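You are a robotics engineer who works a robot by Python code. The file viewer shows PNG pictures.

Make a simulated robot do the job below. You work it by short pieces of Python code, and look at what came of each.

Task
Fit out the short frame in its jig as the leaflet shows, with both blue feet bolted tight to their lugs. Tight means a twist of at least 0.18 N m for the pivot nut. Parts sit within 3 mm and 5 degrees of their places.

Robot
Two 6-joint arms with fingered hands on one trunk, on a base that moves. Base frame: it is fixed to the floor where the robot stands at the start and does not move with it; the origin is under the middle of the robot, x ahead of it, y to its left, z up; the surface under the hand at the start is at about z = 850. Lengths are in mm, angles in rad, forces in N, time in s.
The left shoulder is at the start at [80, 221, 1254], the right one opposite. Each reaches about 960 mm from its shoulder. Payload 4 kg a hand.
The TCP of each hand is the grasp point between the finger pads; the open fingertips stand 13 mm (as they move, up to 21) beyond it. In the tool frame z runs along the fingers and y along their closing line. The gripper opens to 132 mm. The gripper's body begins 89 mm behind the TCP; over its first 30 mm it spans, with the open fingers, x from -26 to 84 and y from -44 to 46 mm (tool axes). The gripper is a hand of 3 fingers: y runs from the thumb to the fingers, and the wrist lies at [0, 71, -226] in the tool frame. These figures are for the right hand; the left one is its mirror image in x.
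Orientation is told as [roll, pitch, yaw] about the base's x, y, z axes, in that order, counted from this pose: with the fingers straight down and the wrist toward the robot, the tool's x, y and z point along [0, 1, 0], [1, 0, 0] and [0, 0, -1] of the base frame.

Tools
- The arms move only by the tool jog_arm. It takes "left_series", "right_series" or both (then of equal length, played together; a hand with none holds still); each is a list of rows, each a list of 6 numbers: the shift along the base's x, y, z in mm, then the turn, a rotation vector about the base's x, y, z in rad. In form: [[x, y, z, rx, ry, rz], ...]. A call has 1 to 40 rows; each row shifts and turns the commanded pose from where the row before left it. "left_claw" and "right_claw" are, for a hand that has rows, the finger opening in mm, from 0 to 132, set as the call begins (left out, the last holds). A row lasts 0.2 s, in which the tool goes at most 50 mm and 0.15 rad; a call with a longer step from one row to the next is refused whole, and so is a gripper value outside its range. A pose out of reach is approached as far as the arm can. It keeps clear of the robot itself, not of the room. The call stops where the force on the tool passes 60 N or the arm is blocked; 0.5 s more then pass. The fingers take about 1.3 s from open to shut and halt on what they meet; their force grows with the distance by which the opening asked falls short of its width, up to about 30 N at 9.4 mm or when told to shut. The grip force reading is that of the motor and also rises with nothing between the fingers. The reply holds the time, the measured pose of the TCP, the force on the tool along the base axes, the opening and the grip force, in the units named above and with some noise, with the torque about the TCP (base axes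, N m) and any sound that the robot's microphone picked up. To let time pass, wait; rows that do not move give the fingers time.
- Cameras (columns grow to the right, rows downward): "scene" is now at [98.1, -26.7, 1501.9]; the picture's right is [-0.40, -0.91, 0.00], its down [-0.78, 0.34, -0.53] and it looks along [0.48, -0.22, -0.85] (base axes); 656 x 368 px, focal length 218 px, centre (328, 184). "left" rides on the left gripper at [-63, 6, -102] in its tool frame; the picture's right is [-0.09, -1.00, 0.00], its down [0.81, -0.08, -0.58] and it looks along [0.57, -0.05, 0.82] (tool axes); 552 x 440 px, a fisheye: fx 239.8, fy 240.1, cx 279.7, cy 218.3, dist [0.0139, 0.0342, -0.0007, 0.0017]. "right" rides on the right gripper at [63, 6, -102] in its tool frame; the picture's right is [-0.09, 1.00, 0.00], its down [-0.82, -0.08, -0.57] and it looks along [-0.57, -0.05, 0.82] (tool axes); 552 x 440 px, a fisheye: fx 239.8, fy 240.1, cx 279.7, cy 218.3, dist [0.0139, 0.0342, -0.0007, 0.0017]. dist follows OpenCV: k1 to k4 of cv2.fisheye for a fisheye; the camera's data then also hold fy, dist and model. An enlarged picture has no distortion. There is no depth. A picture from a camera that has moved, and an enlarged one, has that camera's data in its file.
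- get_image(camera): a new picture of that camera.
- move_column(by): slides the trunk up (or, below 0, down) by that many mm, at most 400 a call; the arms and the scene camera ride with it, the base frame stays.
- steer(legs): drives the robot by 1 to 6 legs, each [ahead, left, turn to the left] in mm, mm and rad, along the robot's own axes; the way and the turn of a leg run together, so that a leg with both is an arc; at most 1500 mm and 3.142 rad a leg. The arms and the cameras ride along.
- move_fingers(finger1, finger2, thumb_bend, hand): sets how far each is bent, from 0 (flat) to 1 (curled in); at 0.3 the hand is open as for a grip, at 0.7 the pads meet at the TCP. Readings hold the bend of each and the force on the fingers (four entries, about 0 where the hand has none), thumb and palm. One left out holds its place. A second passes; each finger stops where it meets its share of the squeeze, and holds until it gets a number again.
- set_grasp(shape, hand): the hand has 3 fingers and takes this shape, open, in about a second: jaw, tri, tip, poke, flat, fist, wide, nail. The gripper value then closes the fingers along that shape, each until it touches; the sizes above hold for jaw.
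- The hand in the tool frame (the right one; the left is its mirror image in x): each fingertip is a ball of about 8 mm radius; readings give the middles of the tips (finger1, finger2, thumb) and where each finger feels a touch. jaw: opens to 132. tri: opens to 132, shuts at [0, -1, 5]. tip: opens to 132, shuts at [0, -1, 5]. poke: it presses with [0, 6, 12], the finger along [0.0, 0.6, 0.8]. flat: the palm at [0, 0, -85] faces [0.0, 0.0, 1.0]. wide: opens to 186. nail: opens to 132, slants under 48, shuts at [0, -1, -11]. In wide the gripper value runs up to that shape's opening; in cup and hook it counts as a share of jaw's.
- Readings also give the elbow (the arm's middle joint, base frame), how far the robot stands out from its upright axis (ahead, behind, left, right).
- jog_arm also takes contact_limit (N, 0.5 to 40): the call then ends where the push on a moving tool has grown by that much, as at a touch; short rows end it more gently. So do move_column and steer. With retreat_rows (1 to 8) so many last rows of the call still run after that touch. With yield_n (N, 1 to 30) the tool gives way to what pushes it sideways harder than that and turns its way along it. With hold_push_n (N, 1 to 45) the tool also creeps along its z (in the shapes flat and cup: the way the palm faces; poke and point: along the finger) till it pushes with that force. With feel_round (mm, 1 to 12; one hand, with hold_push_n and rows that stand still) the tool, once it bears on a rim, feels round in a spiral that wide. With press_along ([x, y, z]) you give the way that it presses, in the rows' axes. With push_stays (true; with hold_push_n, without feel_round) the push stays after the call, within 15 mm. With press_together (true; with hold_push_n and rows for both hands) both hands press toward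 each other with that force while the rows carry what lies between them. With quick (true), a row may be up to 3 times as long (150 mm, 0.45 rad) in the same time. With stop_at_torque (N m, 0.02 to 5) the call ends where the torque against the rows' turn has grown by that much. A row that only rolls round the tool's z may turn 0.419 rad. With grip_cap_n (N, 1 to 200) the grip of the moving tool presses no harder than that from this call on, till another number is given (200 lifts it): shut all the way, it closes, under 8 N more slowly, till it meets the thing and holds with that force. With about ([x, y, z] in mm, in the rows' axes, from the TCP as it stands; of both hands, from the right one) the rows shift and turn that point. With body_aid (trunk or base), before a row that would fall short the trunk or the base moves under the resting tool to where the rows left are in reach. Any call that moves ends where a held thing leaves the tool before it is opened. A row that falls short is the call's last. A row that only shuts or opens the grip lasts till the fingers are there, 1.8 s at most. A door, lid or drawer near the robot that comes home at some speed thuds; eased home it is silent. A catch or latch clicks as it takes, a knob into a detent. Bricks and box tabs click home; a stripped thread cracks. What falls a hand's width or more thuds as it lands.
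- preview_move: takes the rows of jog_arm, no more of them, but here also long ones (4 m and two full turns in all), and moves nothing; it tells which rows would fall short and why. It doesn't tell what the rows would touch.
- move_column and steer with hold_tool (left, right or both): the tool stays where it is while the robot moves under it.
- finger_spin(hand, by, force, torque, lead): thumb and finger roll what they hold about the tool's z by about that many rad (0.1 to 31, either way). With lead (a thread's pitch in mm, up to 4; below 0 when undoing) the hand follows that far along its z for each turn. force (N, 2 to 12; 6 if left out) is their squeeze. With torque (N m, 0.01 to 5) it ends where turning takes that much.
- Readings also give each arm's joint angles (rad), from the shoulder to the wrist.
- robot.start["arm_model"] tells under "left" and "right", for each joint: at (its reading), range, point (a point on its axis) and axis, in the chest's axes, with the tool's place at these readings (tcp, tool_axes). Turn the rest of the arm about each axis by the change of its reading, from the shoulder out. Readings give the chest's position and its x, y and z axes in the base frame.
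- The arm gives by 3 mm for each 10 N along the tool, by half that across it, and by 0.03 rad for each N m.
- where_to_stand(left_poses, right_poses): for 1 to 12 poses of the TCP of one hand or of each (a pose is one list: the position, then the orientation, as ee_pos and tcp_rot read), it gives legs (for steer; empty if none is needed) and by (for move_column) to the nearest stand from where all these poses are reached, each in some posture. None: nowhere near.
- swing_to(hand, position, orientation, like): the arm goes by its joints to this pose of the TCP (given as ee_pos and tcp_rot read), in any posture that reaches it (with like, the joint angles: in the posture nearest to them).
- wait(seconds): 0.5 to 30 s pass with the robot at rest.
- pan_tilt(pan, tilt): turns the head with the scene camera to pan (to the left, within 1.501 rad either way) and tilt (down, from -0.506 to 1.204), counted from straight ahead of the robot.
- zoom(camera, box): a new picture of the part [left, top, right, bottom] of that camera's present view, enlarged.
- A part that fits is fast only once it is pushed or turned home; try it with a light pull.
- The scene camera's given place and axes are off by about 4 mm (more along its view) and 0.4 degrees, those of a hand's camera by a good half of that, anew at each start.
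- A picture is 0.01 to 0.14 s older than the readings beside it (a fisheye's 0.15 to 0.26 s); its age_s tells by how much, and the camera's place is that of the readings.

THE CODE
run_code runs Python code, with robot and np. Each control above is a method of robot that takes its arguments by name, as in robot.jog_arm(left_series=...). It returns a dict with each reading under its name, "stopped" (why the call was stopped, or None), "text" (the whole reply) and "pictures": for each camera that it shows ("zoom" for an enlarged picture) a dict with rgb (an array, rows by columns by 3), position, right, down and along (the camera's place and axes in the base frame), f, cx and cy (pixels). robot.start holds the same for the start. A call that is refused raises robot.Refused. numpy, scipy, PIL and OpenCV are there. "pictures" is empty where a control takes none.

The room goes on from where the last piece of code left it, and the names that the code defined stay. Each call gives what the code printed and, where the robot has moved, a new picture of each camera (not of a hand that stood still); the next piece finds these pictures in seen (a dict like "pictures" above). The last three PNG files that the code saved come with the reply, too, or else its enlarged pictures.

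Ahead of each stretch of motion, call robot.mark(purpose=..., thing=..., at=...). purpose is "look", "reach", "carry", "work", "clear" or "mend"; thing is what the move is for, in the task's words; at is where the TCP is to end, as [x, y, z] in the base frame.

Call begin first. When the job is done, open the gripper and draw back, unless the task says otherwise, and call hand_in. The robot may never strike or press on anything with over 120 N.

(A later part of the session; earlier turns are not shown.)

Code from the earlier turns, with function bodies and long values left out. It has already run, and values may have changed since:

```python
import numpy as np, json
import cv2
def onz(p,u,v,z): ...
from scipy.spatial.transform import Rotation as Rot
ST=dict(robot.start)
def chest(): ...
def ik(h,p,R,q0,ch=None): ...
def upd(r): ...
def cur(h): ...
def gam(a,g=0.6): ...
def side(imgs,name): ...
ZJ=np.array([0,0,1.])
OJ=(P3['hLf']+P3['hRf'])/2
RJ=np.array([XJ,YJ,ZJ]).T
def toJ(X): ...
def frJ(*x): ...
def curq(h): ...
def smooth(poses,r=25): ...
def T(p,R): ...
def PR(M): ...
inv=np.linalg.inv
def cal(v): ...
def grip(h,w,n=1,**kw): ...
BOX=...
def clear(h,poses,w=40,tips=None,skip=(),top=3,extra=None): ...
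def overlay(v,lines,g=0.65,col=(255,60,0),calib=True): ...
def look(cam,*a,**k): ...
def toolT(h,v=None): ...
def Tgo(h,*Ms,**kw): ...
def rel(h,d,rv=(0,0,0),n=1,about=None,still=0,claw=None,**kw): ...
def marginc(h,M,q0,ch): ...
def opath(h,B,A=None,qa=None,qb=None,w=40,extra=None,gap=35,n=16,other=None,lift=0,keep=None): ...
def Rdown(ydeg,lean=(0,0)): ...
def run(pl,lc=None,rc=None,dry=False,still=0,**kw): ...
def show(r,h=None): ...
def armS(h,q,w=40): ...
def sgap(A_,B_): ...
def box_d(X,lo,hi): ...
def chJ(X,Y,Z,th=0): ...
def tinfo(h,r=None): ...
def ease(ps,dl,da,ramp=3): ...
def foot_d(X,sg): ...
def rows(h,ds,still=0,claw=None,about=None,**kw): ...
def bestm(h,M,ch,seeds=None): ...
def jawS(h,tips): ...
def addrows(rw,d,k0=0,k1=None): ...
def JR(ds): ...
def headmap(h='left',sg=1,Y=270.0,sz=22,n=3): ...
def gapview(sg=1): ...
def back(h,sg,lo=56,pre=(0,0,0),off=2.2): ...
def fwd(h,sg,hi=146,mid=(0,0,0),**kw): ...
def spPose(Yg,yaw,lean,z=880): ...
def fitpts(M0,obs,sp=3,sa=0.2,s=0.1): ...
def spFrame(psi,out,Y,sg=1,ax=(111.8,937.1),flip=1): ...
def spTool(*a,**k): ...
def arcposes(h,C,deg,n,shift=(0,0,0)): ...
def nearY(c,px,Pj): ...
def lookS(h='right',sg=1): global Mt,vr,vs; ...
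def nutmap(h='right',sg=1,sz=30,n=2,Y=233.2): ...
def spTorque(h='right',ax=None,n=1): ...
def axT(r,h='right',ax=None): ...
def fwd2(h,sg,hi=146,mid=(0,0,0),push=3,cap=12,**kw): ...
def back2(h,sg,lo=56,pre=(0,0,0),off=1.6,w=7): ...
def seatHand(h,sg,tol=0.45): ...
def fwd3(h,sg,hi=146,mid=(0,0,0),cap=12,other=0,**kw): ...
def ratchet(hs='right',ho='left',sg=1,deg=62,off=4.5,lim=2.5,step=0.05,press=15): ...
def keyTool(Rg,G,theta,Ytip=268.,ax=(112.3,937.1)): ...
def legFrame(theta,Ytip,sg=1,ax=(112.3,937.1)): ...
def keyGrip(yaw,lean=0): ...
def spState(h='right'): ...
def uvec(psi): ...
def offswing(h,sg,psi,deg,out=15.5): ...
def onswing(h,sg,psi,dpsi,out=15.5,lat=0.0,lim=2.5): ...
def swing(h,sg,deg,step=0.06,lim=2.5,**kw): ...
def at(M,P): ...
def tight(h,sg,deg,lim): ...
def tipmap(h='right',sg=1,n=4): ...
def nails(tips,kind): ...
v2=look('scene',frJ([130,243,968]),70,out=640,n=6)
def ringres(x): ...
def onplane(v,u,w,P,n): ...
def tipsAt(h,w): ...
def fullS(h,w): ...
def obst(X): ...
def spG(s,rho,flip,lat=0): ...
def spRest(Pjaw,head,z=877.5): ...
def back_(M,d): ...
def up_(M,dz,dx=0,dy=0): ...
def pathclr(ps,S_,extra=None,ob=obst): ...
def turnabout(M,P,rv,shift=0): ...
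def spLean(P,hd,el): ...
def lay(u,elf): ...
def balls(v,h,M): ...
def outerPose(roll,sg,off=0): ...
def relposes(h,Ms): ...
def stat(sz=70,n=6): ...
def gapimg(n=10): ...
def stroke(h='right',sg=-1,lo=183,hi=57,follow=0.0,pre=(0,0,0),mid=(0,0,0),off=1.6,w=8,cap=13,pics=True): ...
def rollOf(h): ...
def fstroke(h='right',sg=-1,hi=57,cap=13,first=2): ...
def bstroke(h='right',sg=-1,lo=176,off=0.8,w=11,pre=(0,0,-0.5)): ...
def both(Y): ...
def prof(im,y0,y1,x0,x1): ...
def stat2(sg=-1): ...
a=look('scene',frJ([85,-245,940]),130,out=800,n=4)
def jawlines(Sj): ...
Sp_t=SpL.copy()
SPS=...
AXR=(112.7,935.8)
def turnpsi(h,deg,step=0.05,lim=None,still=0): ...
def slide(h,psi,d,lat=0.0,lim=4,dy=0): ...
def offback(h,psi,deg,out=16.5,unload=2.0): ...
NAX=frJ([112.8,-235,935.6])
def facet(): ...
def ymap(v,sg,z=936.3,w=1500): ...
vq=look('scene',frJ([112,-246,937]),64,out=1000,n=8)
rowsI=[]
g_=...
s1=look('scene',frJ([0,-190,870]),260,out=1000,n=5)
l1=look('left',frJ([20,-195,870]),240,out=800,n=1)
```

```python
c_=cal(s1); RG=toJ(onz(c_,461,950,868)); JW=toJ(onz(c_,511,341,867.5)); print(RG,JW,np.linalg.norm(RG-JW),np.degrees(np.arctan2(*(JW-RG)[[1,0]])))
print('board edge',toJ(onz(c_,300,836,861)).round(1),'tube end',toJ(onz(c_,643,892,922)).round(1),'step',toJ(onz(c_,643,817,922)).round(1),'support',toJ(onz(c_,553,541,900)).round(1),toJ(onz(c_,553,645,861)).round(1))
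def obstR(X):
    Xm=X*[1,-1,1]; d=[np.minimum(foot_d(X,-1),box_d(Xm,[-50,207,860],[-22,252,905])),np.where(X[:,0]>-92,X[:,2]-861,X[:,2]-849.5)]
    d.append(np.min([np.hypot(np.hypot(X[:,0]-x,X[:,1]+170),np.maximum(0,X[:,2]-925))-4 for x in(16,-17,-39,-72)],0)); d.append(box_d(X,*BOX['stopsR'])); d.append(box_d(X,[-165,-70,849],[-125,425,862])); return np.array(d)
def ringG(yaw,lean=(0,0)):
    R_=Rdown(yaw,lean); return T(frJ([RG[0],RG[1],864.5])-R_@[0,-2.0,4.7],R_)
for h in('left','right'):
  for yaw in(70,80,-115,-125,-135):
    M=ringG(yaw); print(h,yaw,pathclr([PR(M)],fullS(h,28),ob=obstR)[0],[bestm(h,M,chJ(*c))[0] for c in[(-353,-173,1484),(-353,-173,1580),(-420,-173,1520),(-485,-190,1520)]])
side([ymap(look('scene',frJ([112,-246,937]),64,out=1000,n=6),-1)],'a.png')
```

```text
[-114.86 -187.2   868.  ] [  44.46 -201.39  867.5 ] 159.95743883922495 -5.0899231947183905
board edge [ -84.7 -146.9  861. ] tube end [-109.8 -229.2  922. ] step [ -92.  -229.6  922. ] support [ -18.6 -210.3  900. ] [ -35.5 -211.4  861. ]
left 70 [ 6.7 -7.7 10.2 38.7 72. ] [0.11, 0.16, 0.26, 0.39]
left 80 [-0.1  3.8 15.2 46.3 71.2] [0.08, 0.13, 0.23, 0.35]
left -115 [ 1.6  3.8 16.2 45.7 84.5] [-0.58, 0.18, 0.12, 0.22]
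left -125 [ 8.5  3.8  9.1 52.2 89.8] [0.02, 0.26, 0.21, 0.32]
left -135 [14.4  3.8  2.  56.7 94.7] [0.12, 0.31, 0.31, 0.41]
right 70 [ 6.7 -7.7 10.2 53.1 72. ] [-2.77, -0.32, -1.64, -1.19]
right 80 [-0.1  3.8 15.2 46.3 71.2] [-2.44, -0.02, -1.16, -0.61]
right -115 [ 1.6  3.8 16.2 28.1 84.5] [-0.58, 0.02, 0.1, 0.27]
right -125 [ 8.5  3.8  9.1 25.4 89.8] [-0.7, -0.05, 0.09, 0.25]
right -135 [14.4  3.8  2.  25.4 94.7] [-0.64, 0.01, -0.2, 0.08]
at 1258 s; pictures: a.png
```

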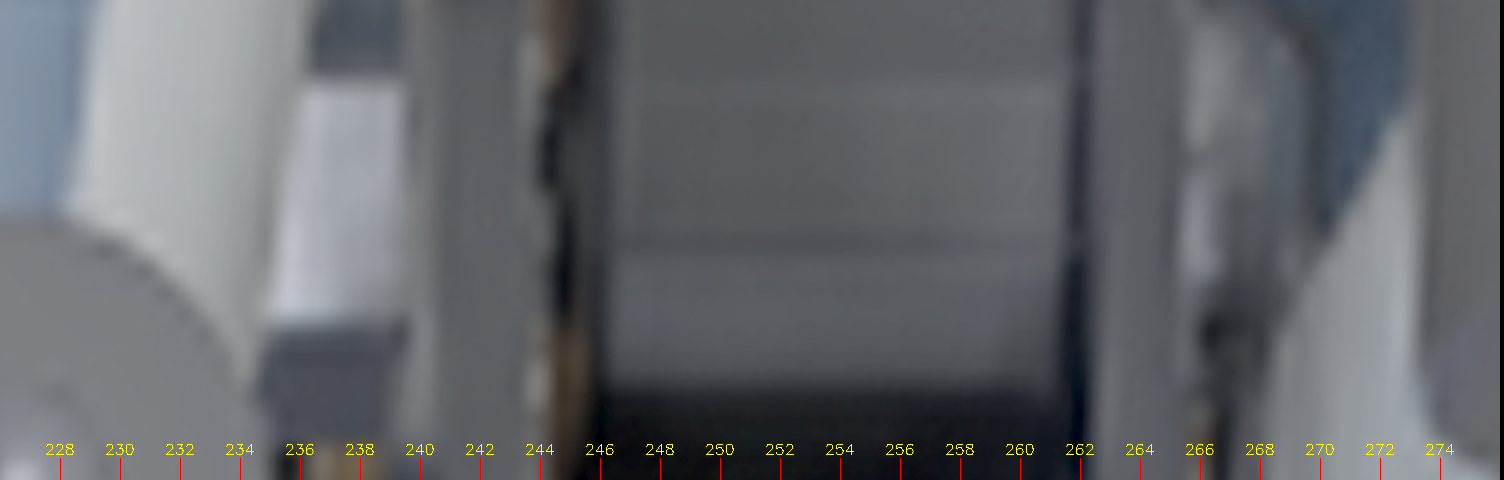

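```python
def obstR(X):
    Xm=X*[1,-1,1]; d=[np.minimum(foot_d(X,-1),box_d(Xm,[-40,209,860],[-17,252,905])),np.minimum(box_d(X,[-84.7,-290,849],[400,290,861]),X[:,2]-849.5)]
    d.append(np.min([np.hypot(np.hypot(X[:,0]-x,X[:,1]+170),np.maximum(0,X[:,2]-925))-4 for x in(16,-17,-39,-72)],0)); d.append(box_d(X,*BOX['stopsR'])); d.append(box_d(X,[-165,-70,849],[-125,425,862])); return np.array(d)
qf=np.array([-0.9,-0.2,0,2.0,-2.3,1.7,-1.2])
for yaw,ln_ in[(76,0),(76,0.06),(79,0.08)]:
    M=ringG(yaw,(ln_,0)); print(yaw,ln_,pathclr([PR(M)],fullS('left',26),ob=obstR)[0],marginc('left',M,qf,chest()),marginc('left',up_(M,85),qf,chest()),marginc('left',up_(M,85),qf,chJ(-353,-173,1560)))
GR=ringG(77,(0.05,0))
SPF=spRest(JW[:2],np.degrees(np.arctan2(*(RG-JW)[[1,0]])),864.4); HR=inv(SPF)@GR
for Pjw,hd in[((186,50),-125),((175,52),-120),((170,55),-116)]:
    F_=spRest(Pjw,hd,878); M=F_@HR; G_=F_@T([64,0,4.7],np.array([[1,0,0],[0,-1,0],[0,0,-1.]]))
    print(Pjw,hd,toJ(M[:3,3]).round(),marginc('left',M,qf,chest()),toJ(G_[:3,3]).round(),marginc('left',G_,qf,chest()))
```

```text
76 0 [ 2.6  3.8 13.3 43.3 71.6] (0.09, [-0.75, -0.37, 0.0, 1.97, -2.51, 1.28, -1.15]) (0.1, [-0.75, -0.36, 0.0, 2.21, -2.54, 1.49, -1.0]) (0.09, [-0.74, -0.37, 0.0, 2.0, -2.51, 1.31, -1.14])
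76 0.06 [ 5.5  3.3 13.7 45.9 71.4] (0.07, [-0.79, -0.39, 0.0, 1.99, -2.56, 1.22, -1.15]) (0.08, [-0.79, -0.38, 0.0, 2.23, -2.59, 1.43, -1.01]) (0.06, [-0.78, -0.4, 0.0, 2.02, -2.56, 1.24, -1.14])
79 0.08 [ 4.4  3.  15.  49.  71.1] (0.05, [-0.81, -0.41, 0.0, 2.0, -2.59, 1.16, -1.09]) (0.06, [-0.81, -0.4, 0.0, 2.25, -2.63, 1.38, -0.96]) (0.04, [-0.81, -0.42, 0.0, 2.03, -2.59, 1.18, -1.08])
(186, 50) -125 [ 93. -80. 883.] (0.02, [-0.28, -0.15, 0.0, 1.84, -2.85, 1.05, -0.55]) [149.  -2. 883.] (0.13, [-0.03, -0.04, 0.0, 1.72, -2.73, 1.1, -0.66])
(175, 52) -120 [ 93. -86. 883.] (-0.39, [-0.28, -0.15, 0.0, 1.83, -2.86, 1.03, -0.47]) [143.  -3. 883.] (0.07, [-0.05, -0.06, 0.0, 1.74, -2.8, 1.07, -0.55])
(170, 55) -116 [ 98. -88. 883.] (-0.74, [-0.27, -0.14, 0.0, 1.82, -2.86, 1.01, -0.42]) [142.  -3. 883.] (0.01, [-0.06, -0.07, 0.0, 1.75, -2.85, 1.04, -0.46])
at 1258 s; pictures: none, as the robot has not moved
```

```python
def ringG(yaw,lean=(0,0),y=1.2):
    R_=Rdown(yaw,lean); return T(frJ([RG[0],RG[1],864.6])-R_@[0,y,4.7],R_)
GR=ringG(74,(0.04,0)); print(pathclr([PR(up_(GR,z)) for z in(0,10,20,30,45,60)],fullS('left',24),ob=obstR),marginc('left',GR,qf,chest()))
A1=(cur('left')[0]+RJ@[-5,15,5],cur('left')[1])
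Wr=np.c_[armS('right',curq('right'),4)]
pl=opath('left',PR(up_(GR,88)),A=A1,qb=np.array([-0.77,-0.37,0,2.22,-2.56,1.45,-1.0]),w=4,gap=35,other=Wr); pl=ease(smooth([cur('left')]+pl[::4],15),40,0.13); clear('left',pl[2:],w=4)
print(min(sgap(armS('left',ik('left',p,R_,qf)[0],4),Wr) for p,R_ in pl[3::2]))
run({'left':pl+ease([PR(up_(GR,88)),PR(GR)],30,0.1)[1:]},dry=True)
```

```text
(array([ 6.2,  3.5, 12.6, 41.5, 74.4]), array([0, 0, 0, 0, 0])) (0.08, [-0.78, -0.38, 0.0, 1.98, -2.53, 1.26, -1.17])
 clear left [('pinsR', (26.8, 19, 0)), ('tubeR', (31.4, 19, 28)), ('footR', (34.7, 5, 0))]
54.49136292155863
 left: 27 rows, ik err 0.0000, margins [1.09 0.08 0.34 0.3  0.53 1.83], end q [-0.78 -0.38  0.    1.98 -2.53  1.26 -1.17], elbow zmin 1109
every row is in reach
at 1260 s; pictures: scene
```

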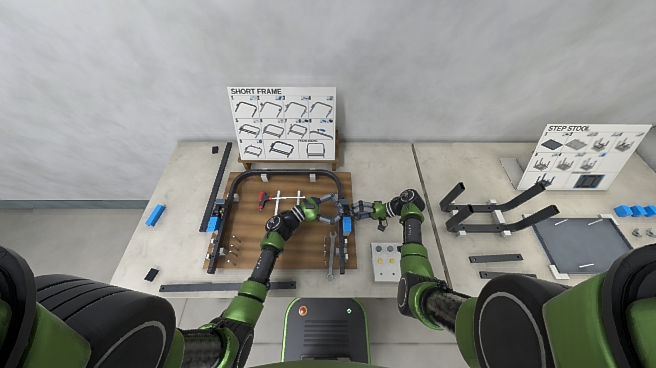

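```python
import time, inspect
print(BOX if not isinstance(BOX,dict) else {k:v for k,v in BOX.items()})
print(GR, RG, JW, SPF)
for c in ['scene','left','right']:
    v=robot.get_image(camera=c)['pictures'][c]
    from PIL import Image
    Image.fromarray(v['rgb']).save(c+'.png')
```

```text
{'table': ([-175, -1500, 700], [560, 620, 851.0]), 'board': ([-83, -290, 850], [354, 290, 862]), 'leaflet': ([385, -245, 850], [560, 245, 1350]), 'wall': ([565, -2000, 0], [700, 2000, 2000]), 'topbar': ([314, -231, 888], [331, 231, 923.4]), 'key': ([140, -85, 860], [235, 115, 898]), 'spanner': ([105, -95, 860], [145, 90, 884]), 'caps': ([50, -50, 860], [75, 50, 900]), 'plate': ([-130, -491, 850], [11, -349, 891]), 'tubeL': ([-110, 222.5, 888], [320, 238.5, 923.4]), 'blockL': ([136, 225, 922], [159, 261.3, 957.8]), 'lugL': ([102, 246, 927], [136, 261.3, 947.3]), 'cradL': ([56, 241, 860], [85, 266, 914]), 'wedgeL': ([42, 241, 860], [56, 266, 928]), 'pinsL': ([-75, 166, 860], [19, 174, 931]), 'stopsL': ([-65, 241, 860], [10, 250, 931]), 'tubeR': ([-110, -238.5, 888], [320, -222.5, 923.4]), 'blockR': ([136, -261.3, 922], [159, -225, 957.8]), 'lugR': ([102, -261.3, 927], [136, -246, 947.3]), 'cradR': ([56, -266, 860], [85, -241, 914]), 'wedgeR': ([42, -266, 860], [56, -241, 928]), 'pinsR': ([-75, -174, 860], [19, -166, 931]), 'stopsR': ([-65, -250, 860], [10, -241, 931]), 'footL': ([25, 240, 909], [85, 267, 951.5]), 'footR': ([25, -267.8, 909], [85, -241, 951.5]), 'earR': ([85, -267.3, 922], [123, -241, 948.5]), 'earL': ([85, 240.5, 922], [123, 266.5, 948.5]), 'stool': ([58, -980, 850], [182, -648, 1052])}
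[[  -0.91    0.41    0.04  304.75]
 [   0.41    0.91   -0.01 -411.49]
 [  -0.04    0.01   -1.    869.28]
 [   0.      0.      0.      1.  ]] [-114.86 -187.2   868.  ] [  44.46 -201.39  867.5 ] [[  -0.97   -0.23    0.    461.1 ]
 [   0.23   -0.97    0.   -447.19]
 [   0.      0.      1.    864.4 ]
 [   0.      0.      0.      1.  ]]
at 1263 s; pictures: scene.png, left.png, right.png
```

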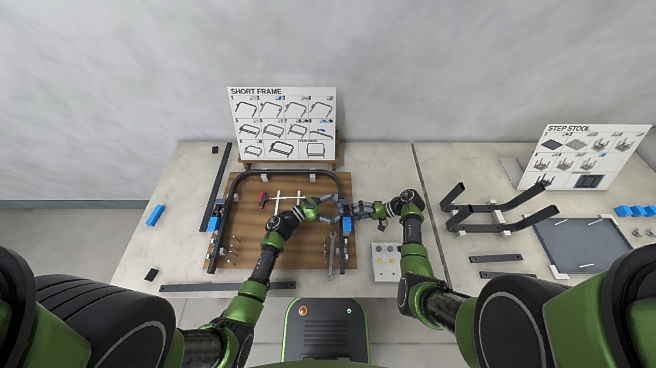

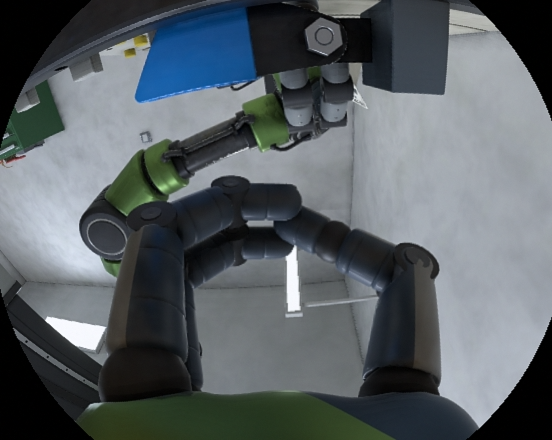

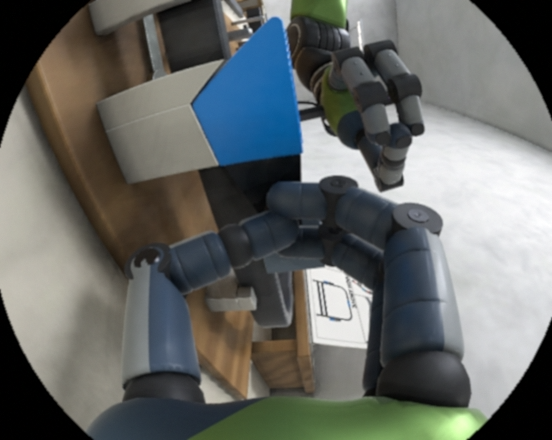

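```python
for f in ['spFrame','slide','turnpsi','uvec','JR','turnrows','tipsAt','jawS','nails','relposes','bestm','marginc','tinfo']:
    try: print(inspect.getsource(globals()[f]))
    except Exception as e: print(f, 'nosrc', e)
print(Sp_t.round(2), SPS.shape if 'SPS' in globals() else None, AXR if 'AXR' in globals() else None, toJ(NAX))
print({k:len(v) for k,v in pl.items()}, toJ(pl['left'][0][0]), toJ(pl['left'][-1][0]))
print(run(pl,dry=True))
```

```text
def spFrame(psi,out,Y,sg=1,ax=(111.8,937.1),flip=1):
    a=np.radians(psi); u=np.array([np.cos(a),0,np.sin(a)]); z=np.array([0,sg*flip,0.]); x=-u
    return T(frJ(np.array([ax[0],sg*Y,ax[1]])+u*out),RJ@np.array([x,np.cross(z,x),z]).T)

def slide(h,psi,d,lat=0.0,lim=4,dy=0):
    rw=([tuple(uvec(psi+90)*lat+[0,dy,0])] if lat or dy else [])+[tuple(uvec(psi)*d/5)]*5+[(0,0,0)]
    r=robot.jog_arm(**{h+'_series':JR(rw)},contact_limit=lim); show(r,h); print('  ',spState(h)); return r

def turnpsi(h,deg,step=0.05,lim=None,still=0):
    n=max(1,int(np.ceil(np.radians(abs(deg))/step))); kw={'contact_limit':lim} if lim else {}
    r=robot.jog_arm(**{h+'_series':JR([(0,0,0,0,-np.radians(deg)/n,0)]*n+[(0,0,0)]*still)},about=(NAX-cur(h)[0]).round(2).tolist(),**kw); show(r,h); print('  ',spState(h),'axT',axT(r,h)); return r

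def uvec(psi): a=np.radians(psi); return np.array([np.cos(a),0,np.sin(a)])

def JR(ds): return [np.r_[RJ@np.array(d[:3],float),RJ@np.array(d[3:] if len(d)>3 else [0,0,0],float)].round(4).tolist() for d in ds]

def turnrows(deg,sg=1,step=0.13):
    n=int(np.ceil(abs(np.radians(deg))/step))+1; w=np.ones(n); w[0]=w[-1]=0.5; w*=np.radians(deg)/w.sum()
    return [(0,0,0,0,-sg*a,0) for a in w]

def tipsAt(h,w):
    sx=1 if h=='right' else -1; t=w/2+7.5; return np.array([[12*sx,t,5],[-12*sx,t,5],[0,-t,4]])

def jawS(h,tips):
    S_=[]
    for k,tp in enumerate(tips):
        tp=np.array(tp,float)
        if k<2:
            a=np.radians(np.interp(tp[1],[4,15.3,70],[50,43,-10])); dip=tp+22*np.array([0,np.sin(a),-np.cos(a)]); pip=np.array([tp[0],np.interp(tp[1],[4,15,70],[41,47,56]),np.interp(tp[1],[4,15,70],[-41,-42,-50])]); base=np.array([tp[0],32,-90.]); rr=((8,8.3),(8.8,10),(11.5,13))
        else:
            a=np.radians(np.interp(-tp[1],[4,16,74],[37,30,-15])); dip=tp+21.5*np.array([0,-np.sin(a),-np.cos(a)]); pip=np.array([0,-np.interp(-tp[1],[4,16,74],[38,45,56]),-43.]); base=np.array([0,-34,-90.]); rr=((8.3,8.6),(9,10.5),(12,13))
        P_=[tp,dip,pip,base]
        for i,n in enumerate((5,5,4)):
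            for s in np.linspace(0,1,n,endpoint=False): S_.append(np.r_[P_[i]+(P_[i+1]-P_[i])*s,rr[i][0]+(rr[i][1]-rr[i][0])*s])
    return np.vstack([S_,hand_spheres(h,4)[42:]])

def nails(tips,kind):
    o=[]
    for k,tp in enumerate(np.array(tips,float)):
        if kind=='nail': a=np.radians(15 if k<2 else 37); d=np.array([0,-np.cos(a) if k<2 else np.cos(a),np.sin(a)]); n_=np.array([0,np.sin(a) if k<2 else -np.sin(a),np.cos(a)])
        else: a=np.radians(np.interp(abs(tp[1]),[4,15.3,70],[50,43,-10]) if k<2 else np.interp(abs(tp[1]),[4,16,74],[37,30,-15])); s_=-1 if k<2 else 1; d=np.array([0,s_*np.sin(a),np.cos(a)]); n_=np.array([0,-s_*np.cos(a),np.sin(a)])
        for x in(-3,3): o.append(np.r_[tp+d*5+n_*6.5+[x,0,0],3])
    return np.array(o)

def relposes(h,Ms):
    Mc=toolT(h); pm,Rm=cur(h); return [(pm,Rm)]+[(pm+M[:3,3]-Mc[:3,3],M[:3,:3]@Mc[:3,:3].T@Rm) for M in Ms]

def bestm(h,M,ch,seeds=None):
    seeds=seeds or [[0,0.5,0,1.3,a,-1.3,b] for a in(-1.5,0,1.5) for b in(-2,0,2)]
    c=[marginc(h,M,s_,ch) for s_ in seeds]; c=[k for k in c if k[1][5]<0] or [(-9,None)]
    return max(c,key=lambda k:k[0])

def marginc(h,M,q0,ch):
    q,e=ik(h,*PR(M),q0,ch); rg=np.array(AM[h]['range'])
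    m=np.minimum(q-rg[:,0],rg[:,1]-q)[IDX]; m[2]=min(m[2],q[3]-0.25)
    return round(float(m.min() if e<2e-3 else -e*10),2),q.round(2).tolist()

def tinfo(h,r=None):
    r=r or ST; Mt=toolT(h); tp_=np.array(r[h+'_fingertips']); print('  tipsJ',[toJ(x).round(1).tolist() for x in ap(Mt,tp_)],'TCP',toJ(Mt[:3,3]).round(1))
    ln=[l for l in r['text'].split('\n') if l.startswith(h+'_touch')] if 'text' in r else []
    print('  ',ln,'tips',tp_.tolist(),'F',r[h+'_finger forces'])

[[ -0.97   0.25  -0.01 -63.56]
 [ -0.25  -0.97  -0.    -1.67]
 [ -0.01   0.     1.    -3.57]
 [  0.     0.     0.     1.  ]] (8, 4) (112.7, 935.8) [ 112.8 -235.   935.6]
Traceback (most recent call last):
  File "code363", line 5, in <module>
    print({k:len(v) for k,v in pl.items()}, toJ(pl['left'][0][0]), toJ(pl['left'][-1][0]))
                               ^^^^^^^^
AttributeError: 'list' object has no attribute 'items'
at 1263 s; pictures: none, as the robot has not moved
```

```python
print(len(pl), toJ(pl[0][0]).round(1), toJ(pl[-1][0]).round(1), toJ(up_(GR,88)[:3,3]).round(1), toJ(cur('left')[0]).round(1))
print(np.degrees(Rot.from_matrix(pl[-1][1]@GR[:3,:3].T).magnitude()))
clear('left',pl,w=10,top=5)
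print([toJ(p).round().tolist() for p,_ in pl[::3]])
print(run({'left':pl},dry=True))
Sr=armS('right') if 'armS' in globals() else None
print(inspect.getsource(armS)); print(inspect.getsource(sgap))
```

```text
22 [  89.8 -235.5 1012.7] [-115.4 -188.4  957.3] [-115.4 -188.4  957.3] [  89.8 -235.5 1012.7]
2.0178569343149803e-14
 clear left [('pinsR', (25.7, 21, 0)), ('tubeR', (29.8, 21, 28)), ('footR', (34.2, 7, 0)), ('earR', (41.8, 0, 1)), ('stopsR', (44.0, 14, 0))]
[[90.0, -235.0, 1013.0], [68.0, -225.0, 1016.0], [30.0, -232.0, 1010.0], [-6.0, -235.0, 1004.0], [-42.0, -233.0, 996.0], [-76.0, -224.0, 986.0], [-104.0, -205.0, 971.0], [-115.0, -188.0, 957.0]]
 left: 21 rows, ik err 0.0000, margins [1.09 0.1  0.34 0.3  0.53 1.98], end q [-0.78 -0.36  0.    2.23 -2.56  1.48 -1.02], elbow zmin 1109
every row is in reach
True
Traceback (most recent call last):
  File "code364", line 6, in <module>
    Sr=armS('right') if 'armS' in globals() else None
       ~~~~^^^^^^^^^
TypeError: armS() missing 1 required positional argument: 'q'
at 1265 s; pictures: scene
```

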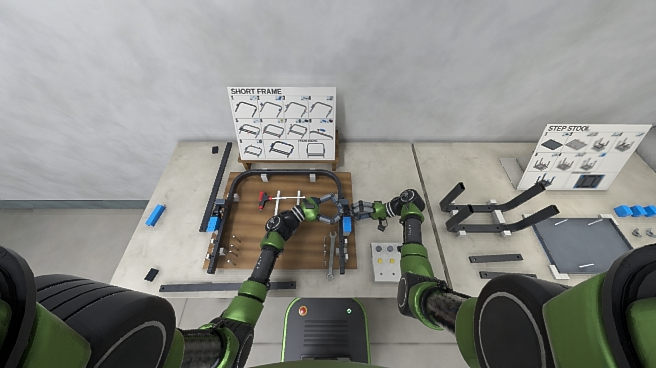

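```python
robot.mark(purpose='mend',thing='spanner',at=GR[:3,3].round().tolist())
r=run({'left':pl})
r=show(robot.set_grasp(shape='jaw',hand='left'),'left')
v=look('left',frJ([RG[0]+20,RG[1],868]),110,800,n=2)
th=np.linspace(0,2*np.pi,40)
ring=[frJ([RG[0]+11*np.cos(a),RG[1]+11*np.sin(a),868]) for a in th]
side([overlay(v,[ring,[frJ(RG),frJ(JW)]]),gam(v['rgb'],0.65)],'a.png')
```

```text
left: 21 rows, ik err 0.0000, margins [1.09 0.1  0.34 0.3  0.53 1.98], end q [-0.78 -0.36  0.    2.23 -2.56  1.48 -1.02], elbow zmin 1109
t=1271.6 stop=None
 left J[-115.0, -188.8, 957.2] F(J)[-0.6, 0.0, 0.2] T(J)[0.0, -0.02, 0.02] w 0.1 gf 22.1 q [-0.78, -0.36, 2.23, -2.56, 1.48, -1.02]
  >> stops so far: 1
  left J [-115.  -188.8  957.2]  miss(J) [ 0.4 -0.5 -0.1] rot miss [2. 3. 1.]
t=1272.8 stop=None
 left J[-115.0, -188.8, 957.3] F(J)[-0.0, 0.2, 0.0] T(J)[0.0, -0.01, 0.02] w 128.7 gf 0.0 q [-0.78, -0.36, 2.23, -2.57, 1.48, -1.02]
  >> stops so far: 1
at 1274 s; pictures: scene, left, a.png
```

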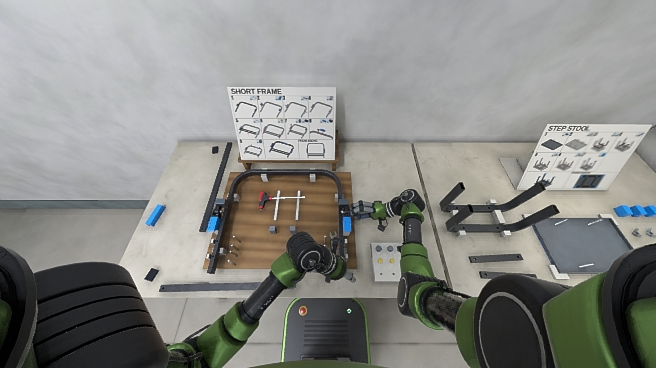

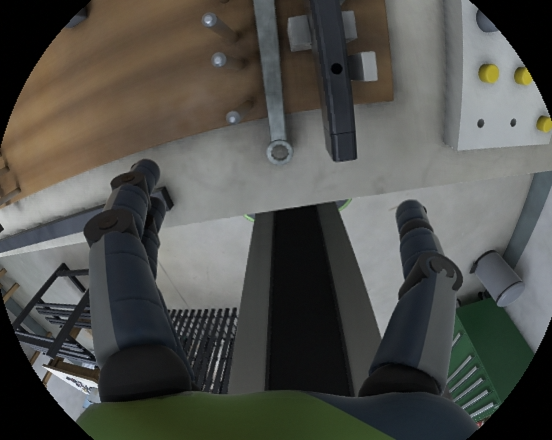

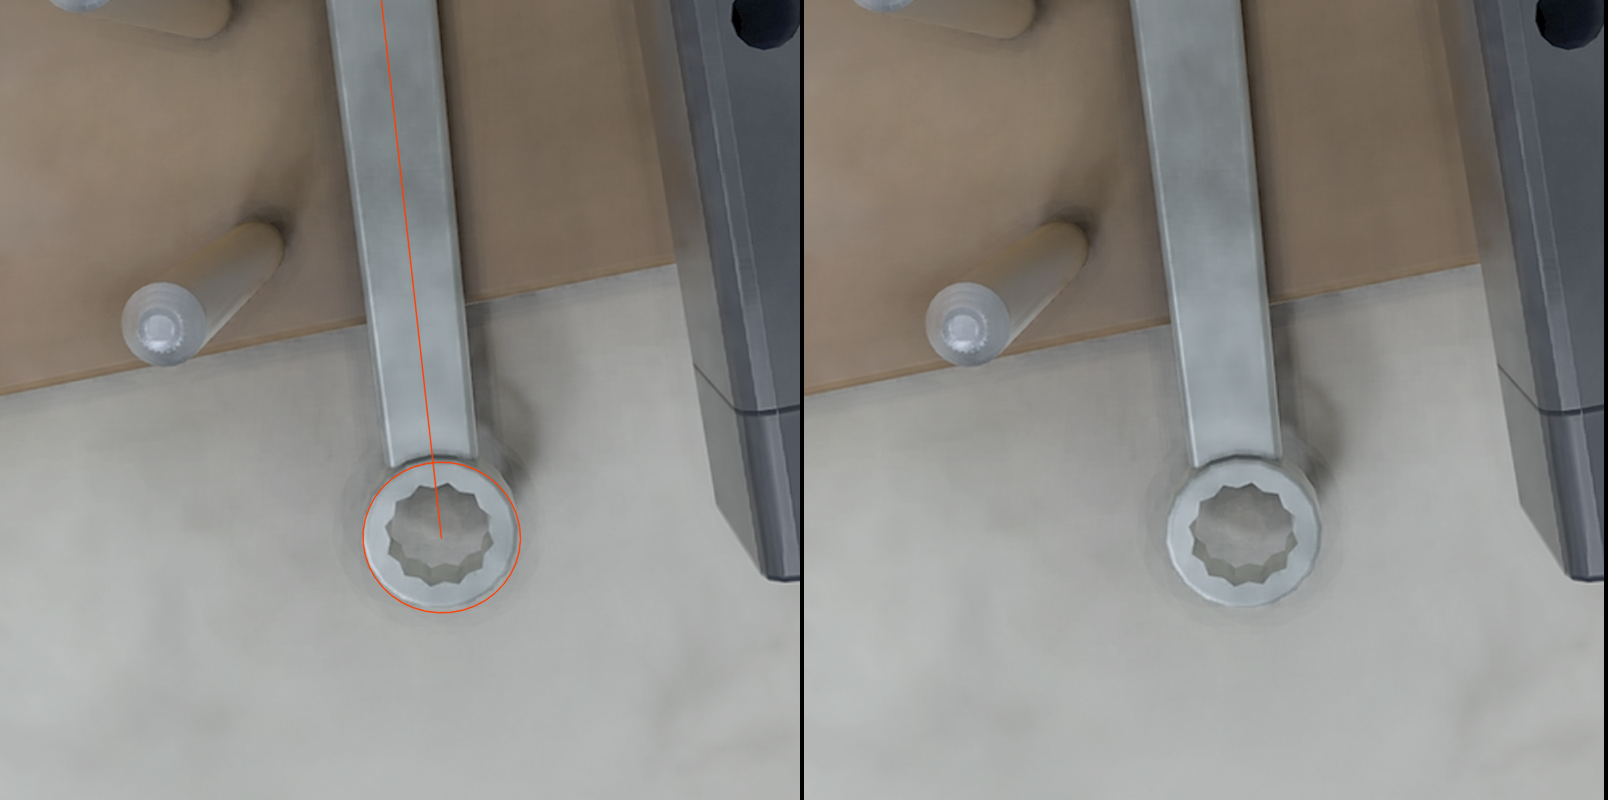

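```python
ps=[PR(up_(GR,d)) for d in np.linspace(88,0,23)]
print(pathclr(ps,fullS('left',25),ob=obstR))
r=grip('left',25,1)
r=Tgo('left',up_(GR,14),dl=20)
Mt=toolT('left'); print('tool vs plan',(RJ.T@(Mt[:3,3]-up_(GR,14)[:3,3])).round(1)); tinfo('left',r)
v=look('left',frJ([RG[0],RG[1],868]),80,800,n=1)
side([overlay(v,[ring,[frJ(RG),frJ(JW)]])],'a.png')
```

```text
(array([ 6.2,  3.5, 12.6, 41.5, 74.3]), array([14, 22, 12, 22, 22]))
t=1278.2 stop=None
 left J[-115.0, -188.8, 957.3] F(J)[-0.2, -0.0, 0.5] T(J)[-0.01, -0.02, -0.01] w 23.8 gf 0.0 q [-0.78, -0.36, 2.23, -2.57, 1.48, -1.02]
  >> stops so far: 1
  tips [[-12.0, 18.6, 4.6], [11.8, 20.2, 4.8], [0.7, -20.3, 4.1]] forces [0.1, 0.0, 0.0, 0.1, 0.1, 0.0]
 left: 4 rows, ik err 0.0000, margins [1.09 0.08 0.34 0.3  0.52 1.85], end q [-0.78 -0.38  0.    2.02 -2.54  1.3  -1.15], elbow zmin 1120
t=1280.3 stop=None
 left J[-115.1, -187.0, 883.6] F(J)[-0.2, 0.3, -0.1] T(J)[0.01, 0.01, -0.02] w 24.4 gf 0.1 q [-0.78, -0.39, 2.03, -2.54, 1.29, -1.15]
  >> stops so far: 1
  left J [-115.1 -187.   883.6]  miss(J) [0.6 1.  0.2] rot miss [-5.  1.  1.]
tool vs plan [ 0.1  0.8 -0.1]
  tipsJ [[-98.3, -170.3, 879.0], [-120.9, -164.9, 878.1], [-121.1, -207.8, 878.6]] TCP [-115.3 -187.5  883.2]
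   [] tips [[-11.4, 21.2, 4.8], [11.8, 20.2, 4.8], [0.2, -21.1, 4.5]] F [0.1, 0.0, 0.0, 0.0, 0.0, 0.0]
at 1282 s; pictures: scene, left, a.png
```

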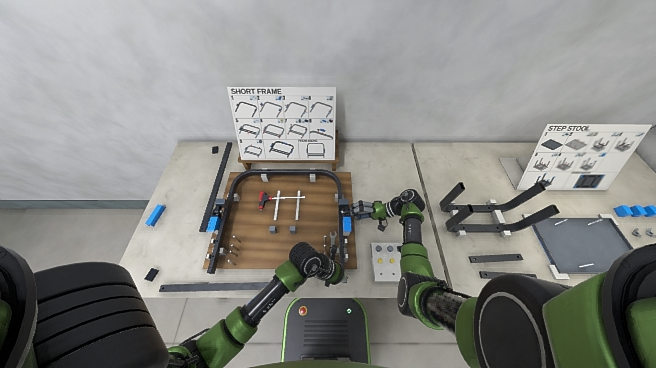

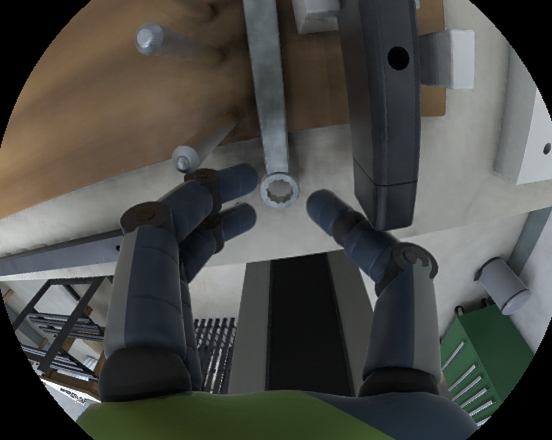

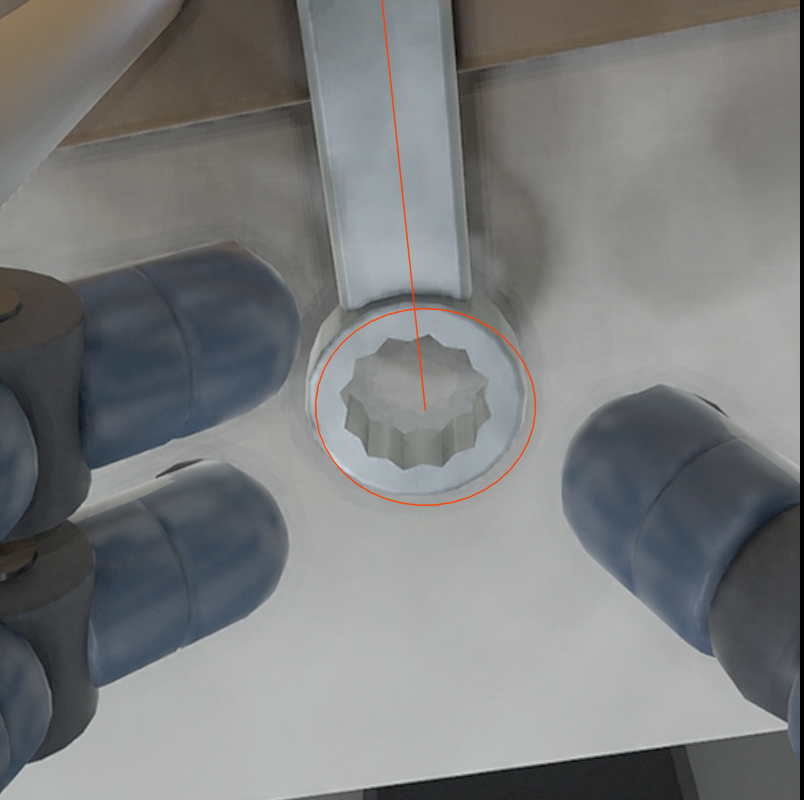

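```python
r=rows('left',[(0.3,0,-5),(0.3,0,-5),(0,0,-4.3)],still=1,contact_limit=3)
tinfo('left',r)
if not r['stopped']:
    r=grip('left',0,1,grip_cap_n=18); tinfo('left',r)
    v=look('left',frJ([RG[0],RG[1],868]),80,800,n=1); side([overlay(v,[ring])],'a.png')
```

```text
t=1285.1 stop=None
 left J[-115.5, -188.5, 868.0] F(J)[0.5, -0.2, -0.4] T(J)[0.02, 0.03, -0.01] w 24.4 gf 0.1 q [-0.78, -0.38, 1.98, -2.53, 1.25, -1.18]
  >> stops so far: 1
  tipsJ [[-98.2, -171.3, 863.8], [-120.8, -165.9, 862.9], [-121.0, -208.8, 863.4]] TCP [-115.2 -188.5  868. ]
   [] tips [[-11.4, 21.2, 4.8], [11.8, 20.2, 4.8], [0.2, -21.1, 4.5]] F [0.0, 0.0, 0.0, 0.1, 0.1, 0.1]
t=1287.4 stop=None
 left J[-115.6, -188.3, 867.9] F(J)[-1.0, 0.5, 0.4] T(J)[0.01, 0.02, 0.11] w 15.1 gf 17.9 q [-0.78, -0.38, 1.98, -2.53, 1.25, -1.17]
  >> stops so far: 1
  tips [[-12.3, 15.6, 5.3], [11.8, 10.7, 3.5], [0.8, -13.6, 2.2]] forces [11.1, 7.7, 0.0, 0.0, 14.9, 0.1]
  tipsJ [[-99.0, -176.8, 863.4], [-123.6, -174.9, 864.2], [-119.7, -201.3, 865.7]] TCP [-115.3 -188.4  868. ]
   ['left_touch: [[-9.3, 12.6, 5.1], [7.2, 9.1, 4.4], [0.9, -7.6, 3.3]]'] tips [[-12.3, 15.6, 5.3], [11.8, 10.7, 3.5], [0.8, -13.6, 2.2]] F [11.1, 7.7, 0.0, 0.0, 14.9, 0.1]
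at 1289 s; pictures: scene, left, a.png
```

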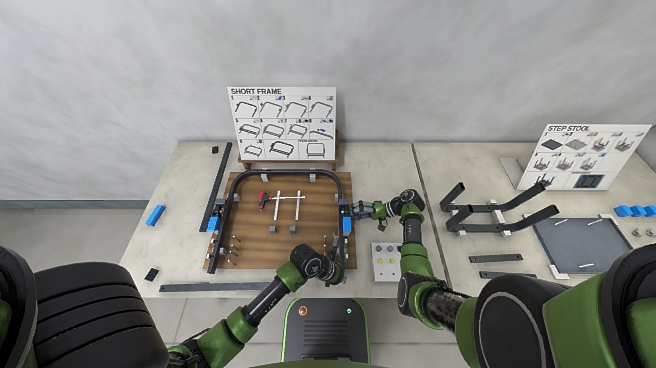

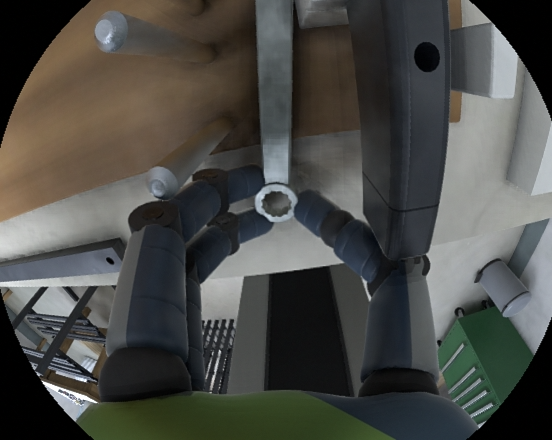

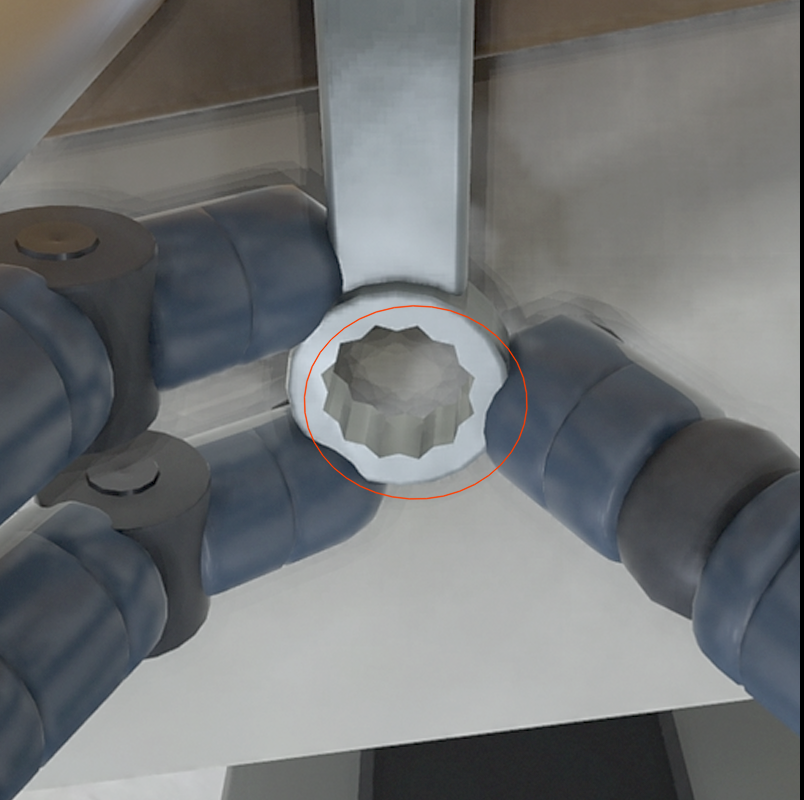

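```python
v=look('left',frJ([-60,-197,867]),170,900,n=1); vs=look('scene',frJ([-10,-205,866]),200,900,n=2)
def spl(Rg,head,z=867):
    a=np.radians(head); u=np.array([np.cos(a),np.sin(a),0]); n_=np.array([-u[1],u[0],0]); P=np.array([Rg[0],Rg[1],z])
    return [[frJ(P+u*10+n_*s*6),frJ(P+u*145+n_*s*7)] for s in(-1,1)]+[[frJ(P+10.5*np.array([np.cos(a),np.sin(a),0])) for a in th]]+[[frJ(P+u*160+13*np.array([np.cos(a),np.sin(a),0])) for a in th]]
side([overlay(v,spl([-113.5,-185.8],-10.5)),overlay(vs,spl([-113.5,-185.8],-10.5))],'a.png')
```

```text
at 1293 s; pictures: a.png
```

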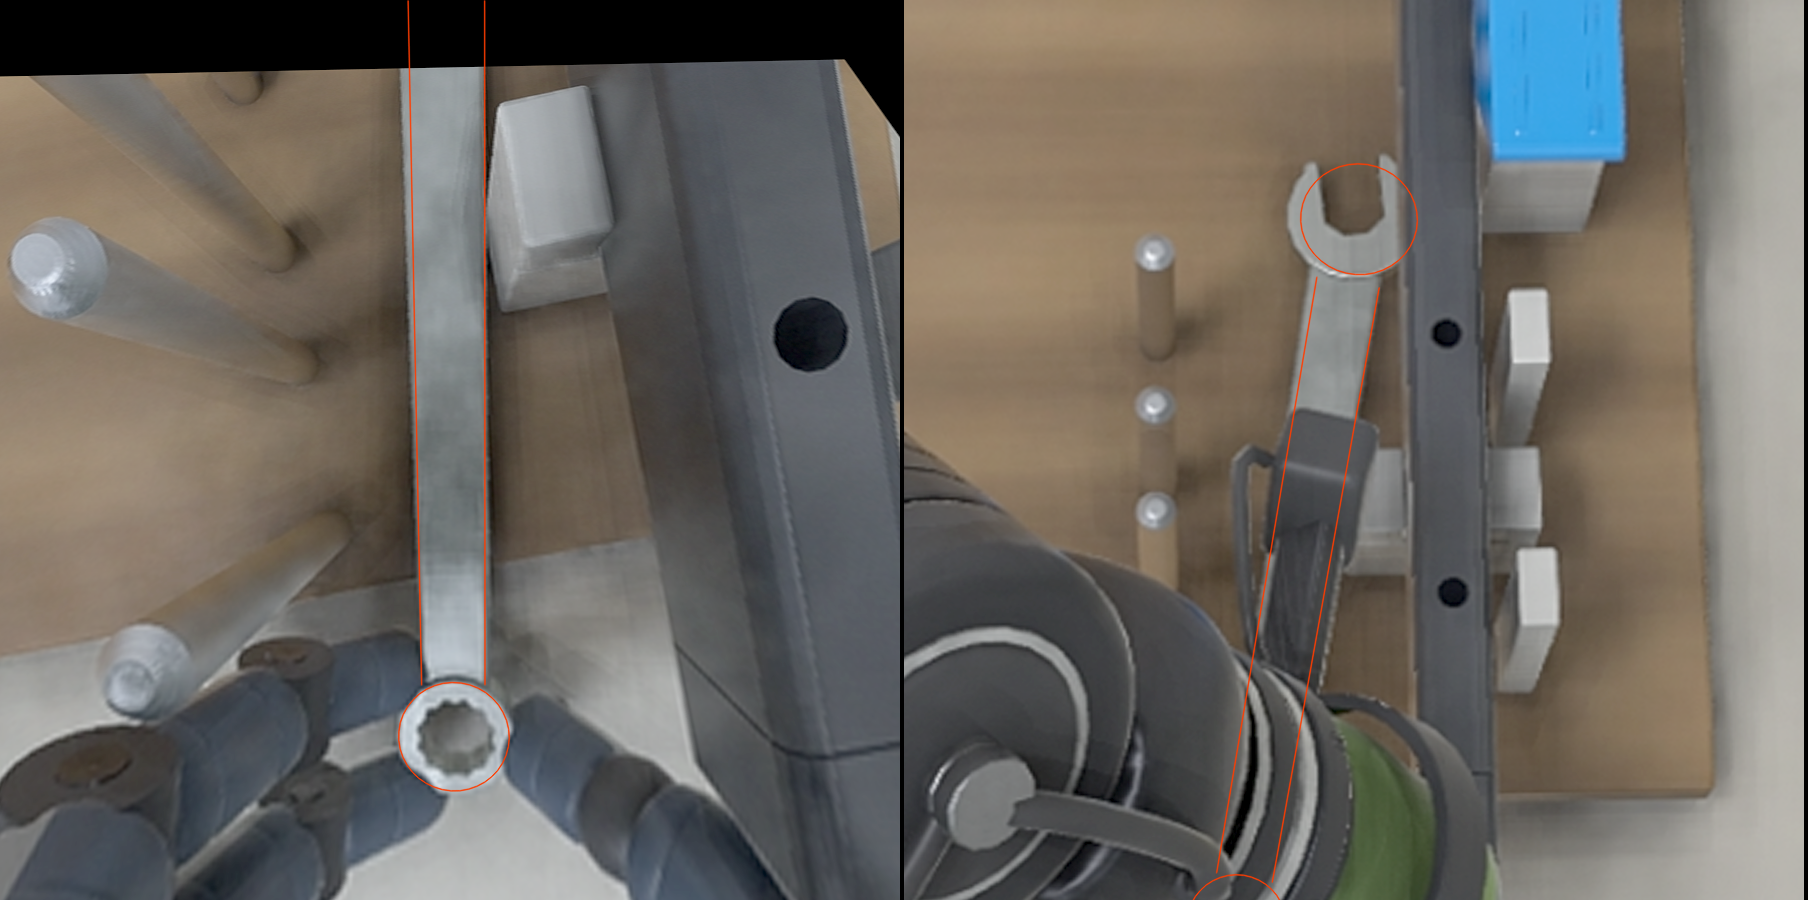

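```python
RG=np.array([-113.5,-185.8,867]); Mt=toolT('left'); tp=np.array(ST['left_fingertips']); S_=np.vstack([jawS('left',tp),nails(tp,'jaw')])
def yawabout(M,P,deg):
    D=Rot.from_rotvec(ZJ*np.radians(deg)).as_matrix(); return T(P+D@(M[:3,3]-P),D@M[:3,:3])
M1=up_(yawabout(Mt,frJ(RG),7),6)
c_,_=pathclr([PR(up_(M1,d)) for d in np.linspace(-6,80,30)],S_,ob=obstR); print(c_)
if c_[[0,2,3]].min()>2:
    r=rel('left',(0,0,6),(0,0,np.radians(7)),n=4,about=frJ(RG),still=1,contact_limit=5); tinfo('left',r)
    vs=look('scene',frJ([-10,-205,866]),200,900,n=1); v=look('left',frJ([-60,-197,867]),170,900,n=1)
    side([overlay(v,spl(RG,-4,873)),overlay(vs,spl(RG,-4,873))],'a.png')
```

```text
[ 1.2  2.7 15.3 45.8 75.5]
at 1295 s; pictures: none, as the robot has not moved
```

```python
M1=up_(yawabout(Mt,frJ(RG),5.5),6,0,4)
c_,_=pathclr([PR(Mt)]+[PR(up_(M1,d)) for d in np.linspace(0,80,30)],S_,ob=obstR); print(c_)
if c_[[0,2,3]].min()>2:
    r=rel('left',(0,4,6),(0,0,np.radians(5.5)),n=4,about=frJ(RG),still=1,contact_limit=5); tinfo('left',r)
    vs=look('scene',frJ([-10,-205,866]),200,900,n=1); v=look('left',frJ([-60,-197,867]),170,900,n=1)
    side([overlay(v,spl(RG+[0,4,0],-5,873)),overlay(vs,spl(RG+[0,4,0],-5,873))],'a.png')
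```

```text
[ 2.6  2.7 12.  41.  75.3]
t=1298.2 stop=None
 left J[-114.3, -185.4, 873.4] F(J)[0.7, -0.3, -1.4] T(J)[0.01, 0.03, 0.01] w 13.9 gf 12.7 q [-0.79, -0.4, 2.01, -2.57, 1.21, -1.08]
  >> stops so far: 1
  J [-114.3 -185.4  873.4] F(J) [ 0.7 -0.3 -1.4]
  tipsJ [[-99.7, -173.6, 870.2], [-123.7, -172.9, 869.5], [-116.9, -200.1, 870.0]] TCP [-114.2 -185.6  873.4]
   ['left_touch: [[-8.7, 11.4, 4.1], [5.4, 8.1, 5.0], [0.0, -8.7, 4.4]]'] tips [[-11.9, 14.4, 3.8], [11.8, 10.7, 3.5], [0.1, -14.8, 3.2]] F [10.3, 5.0, 0.0, 0.0, 10.6, 0.0]
at 1301 s; pictures: scene, left, a.png
```

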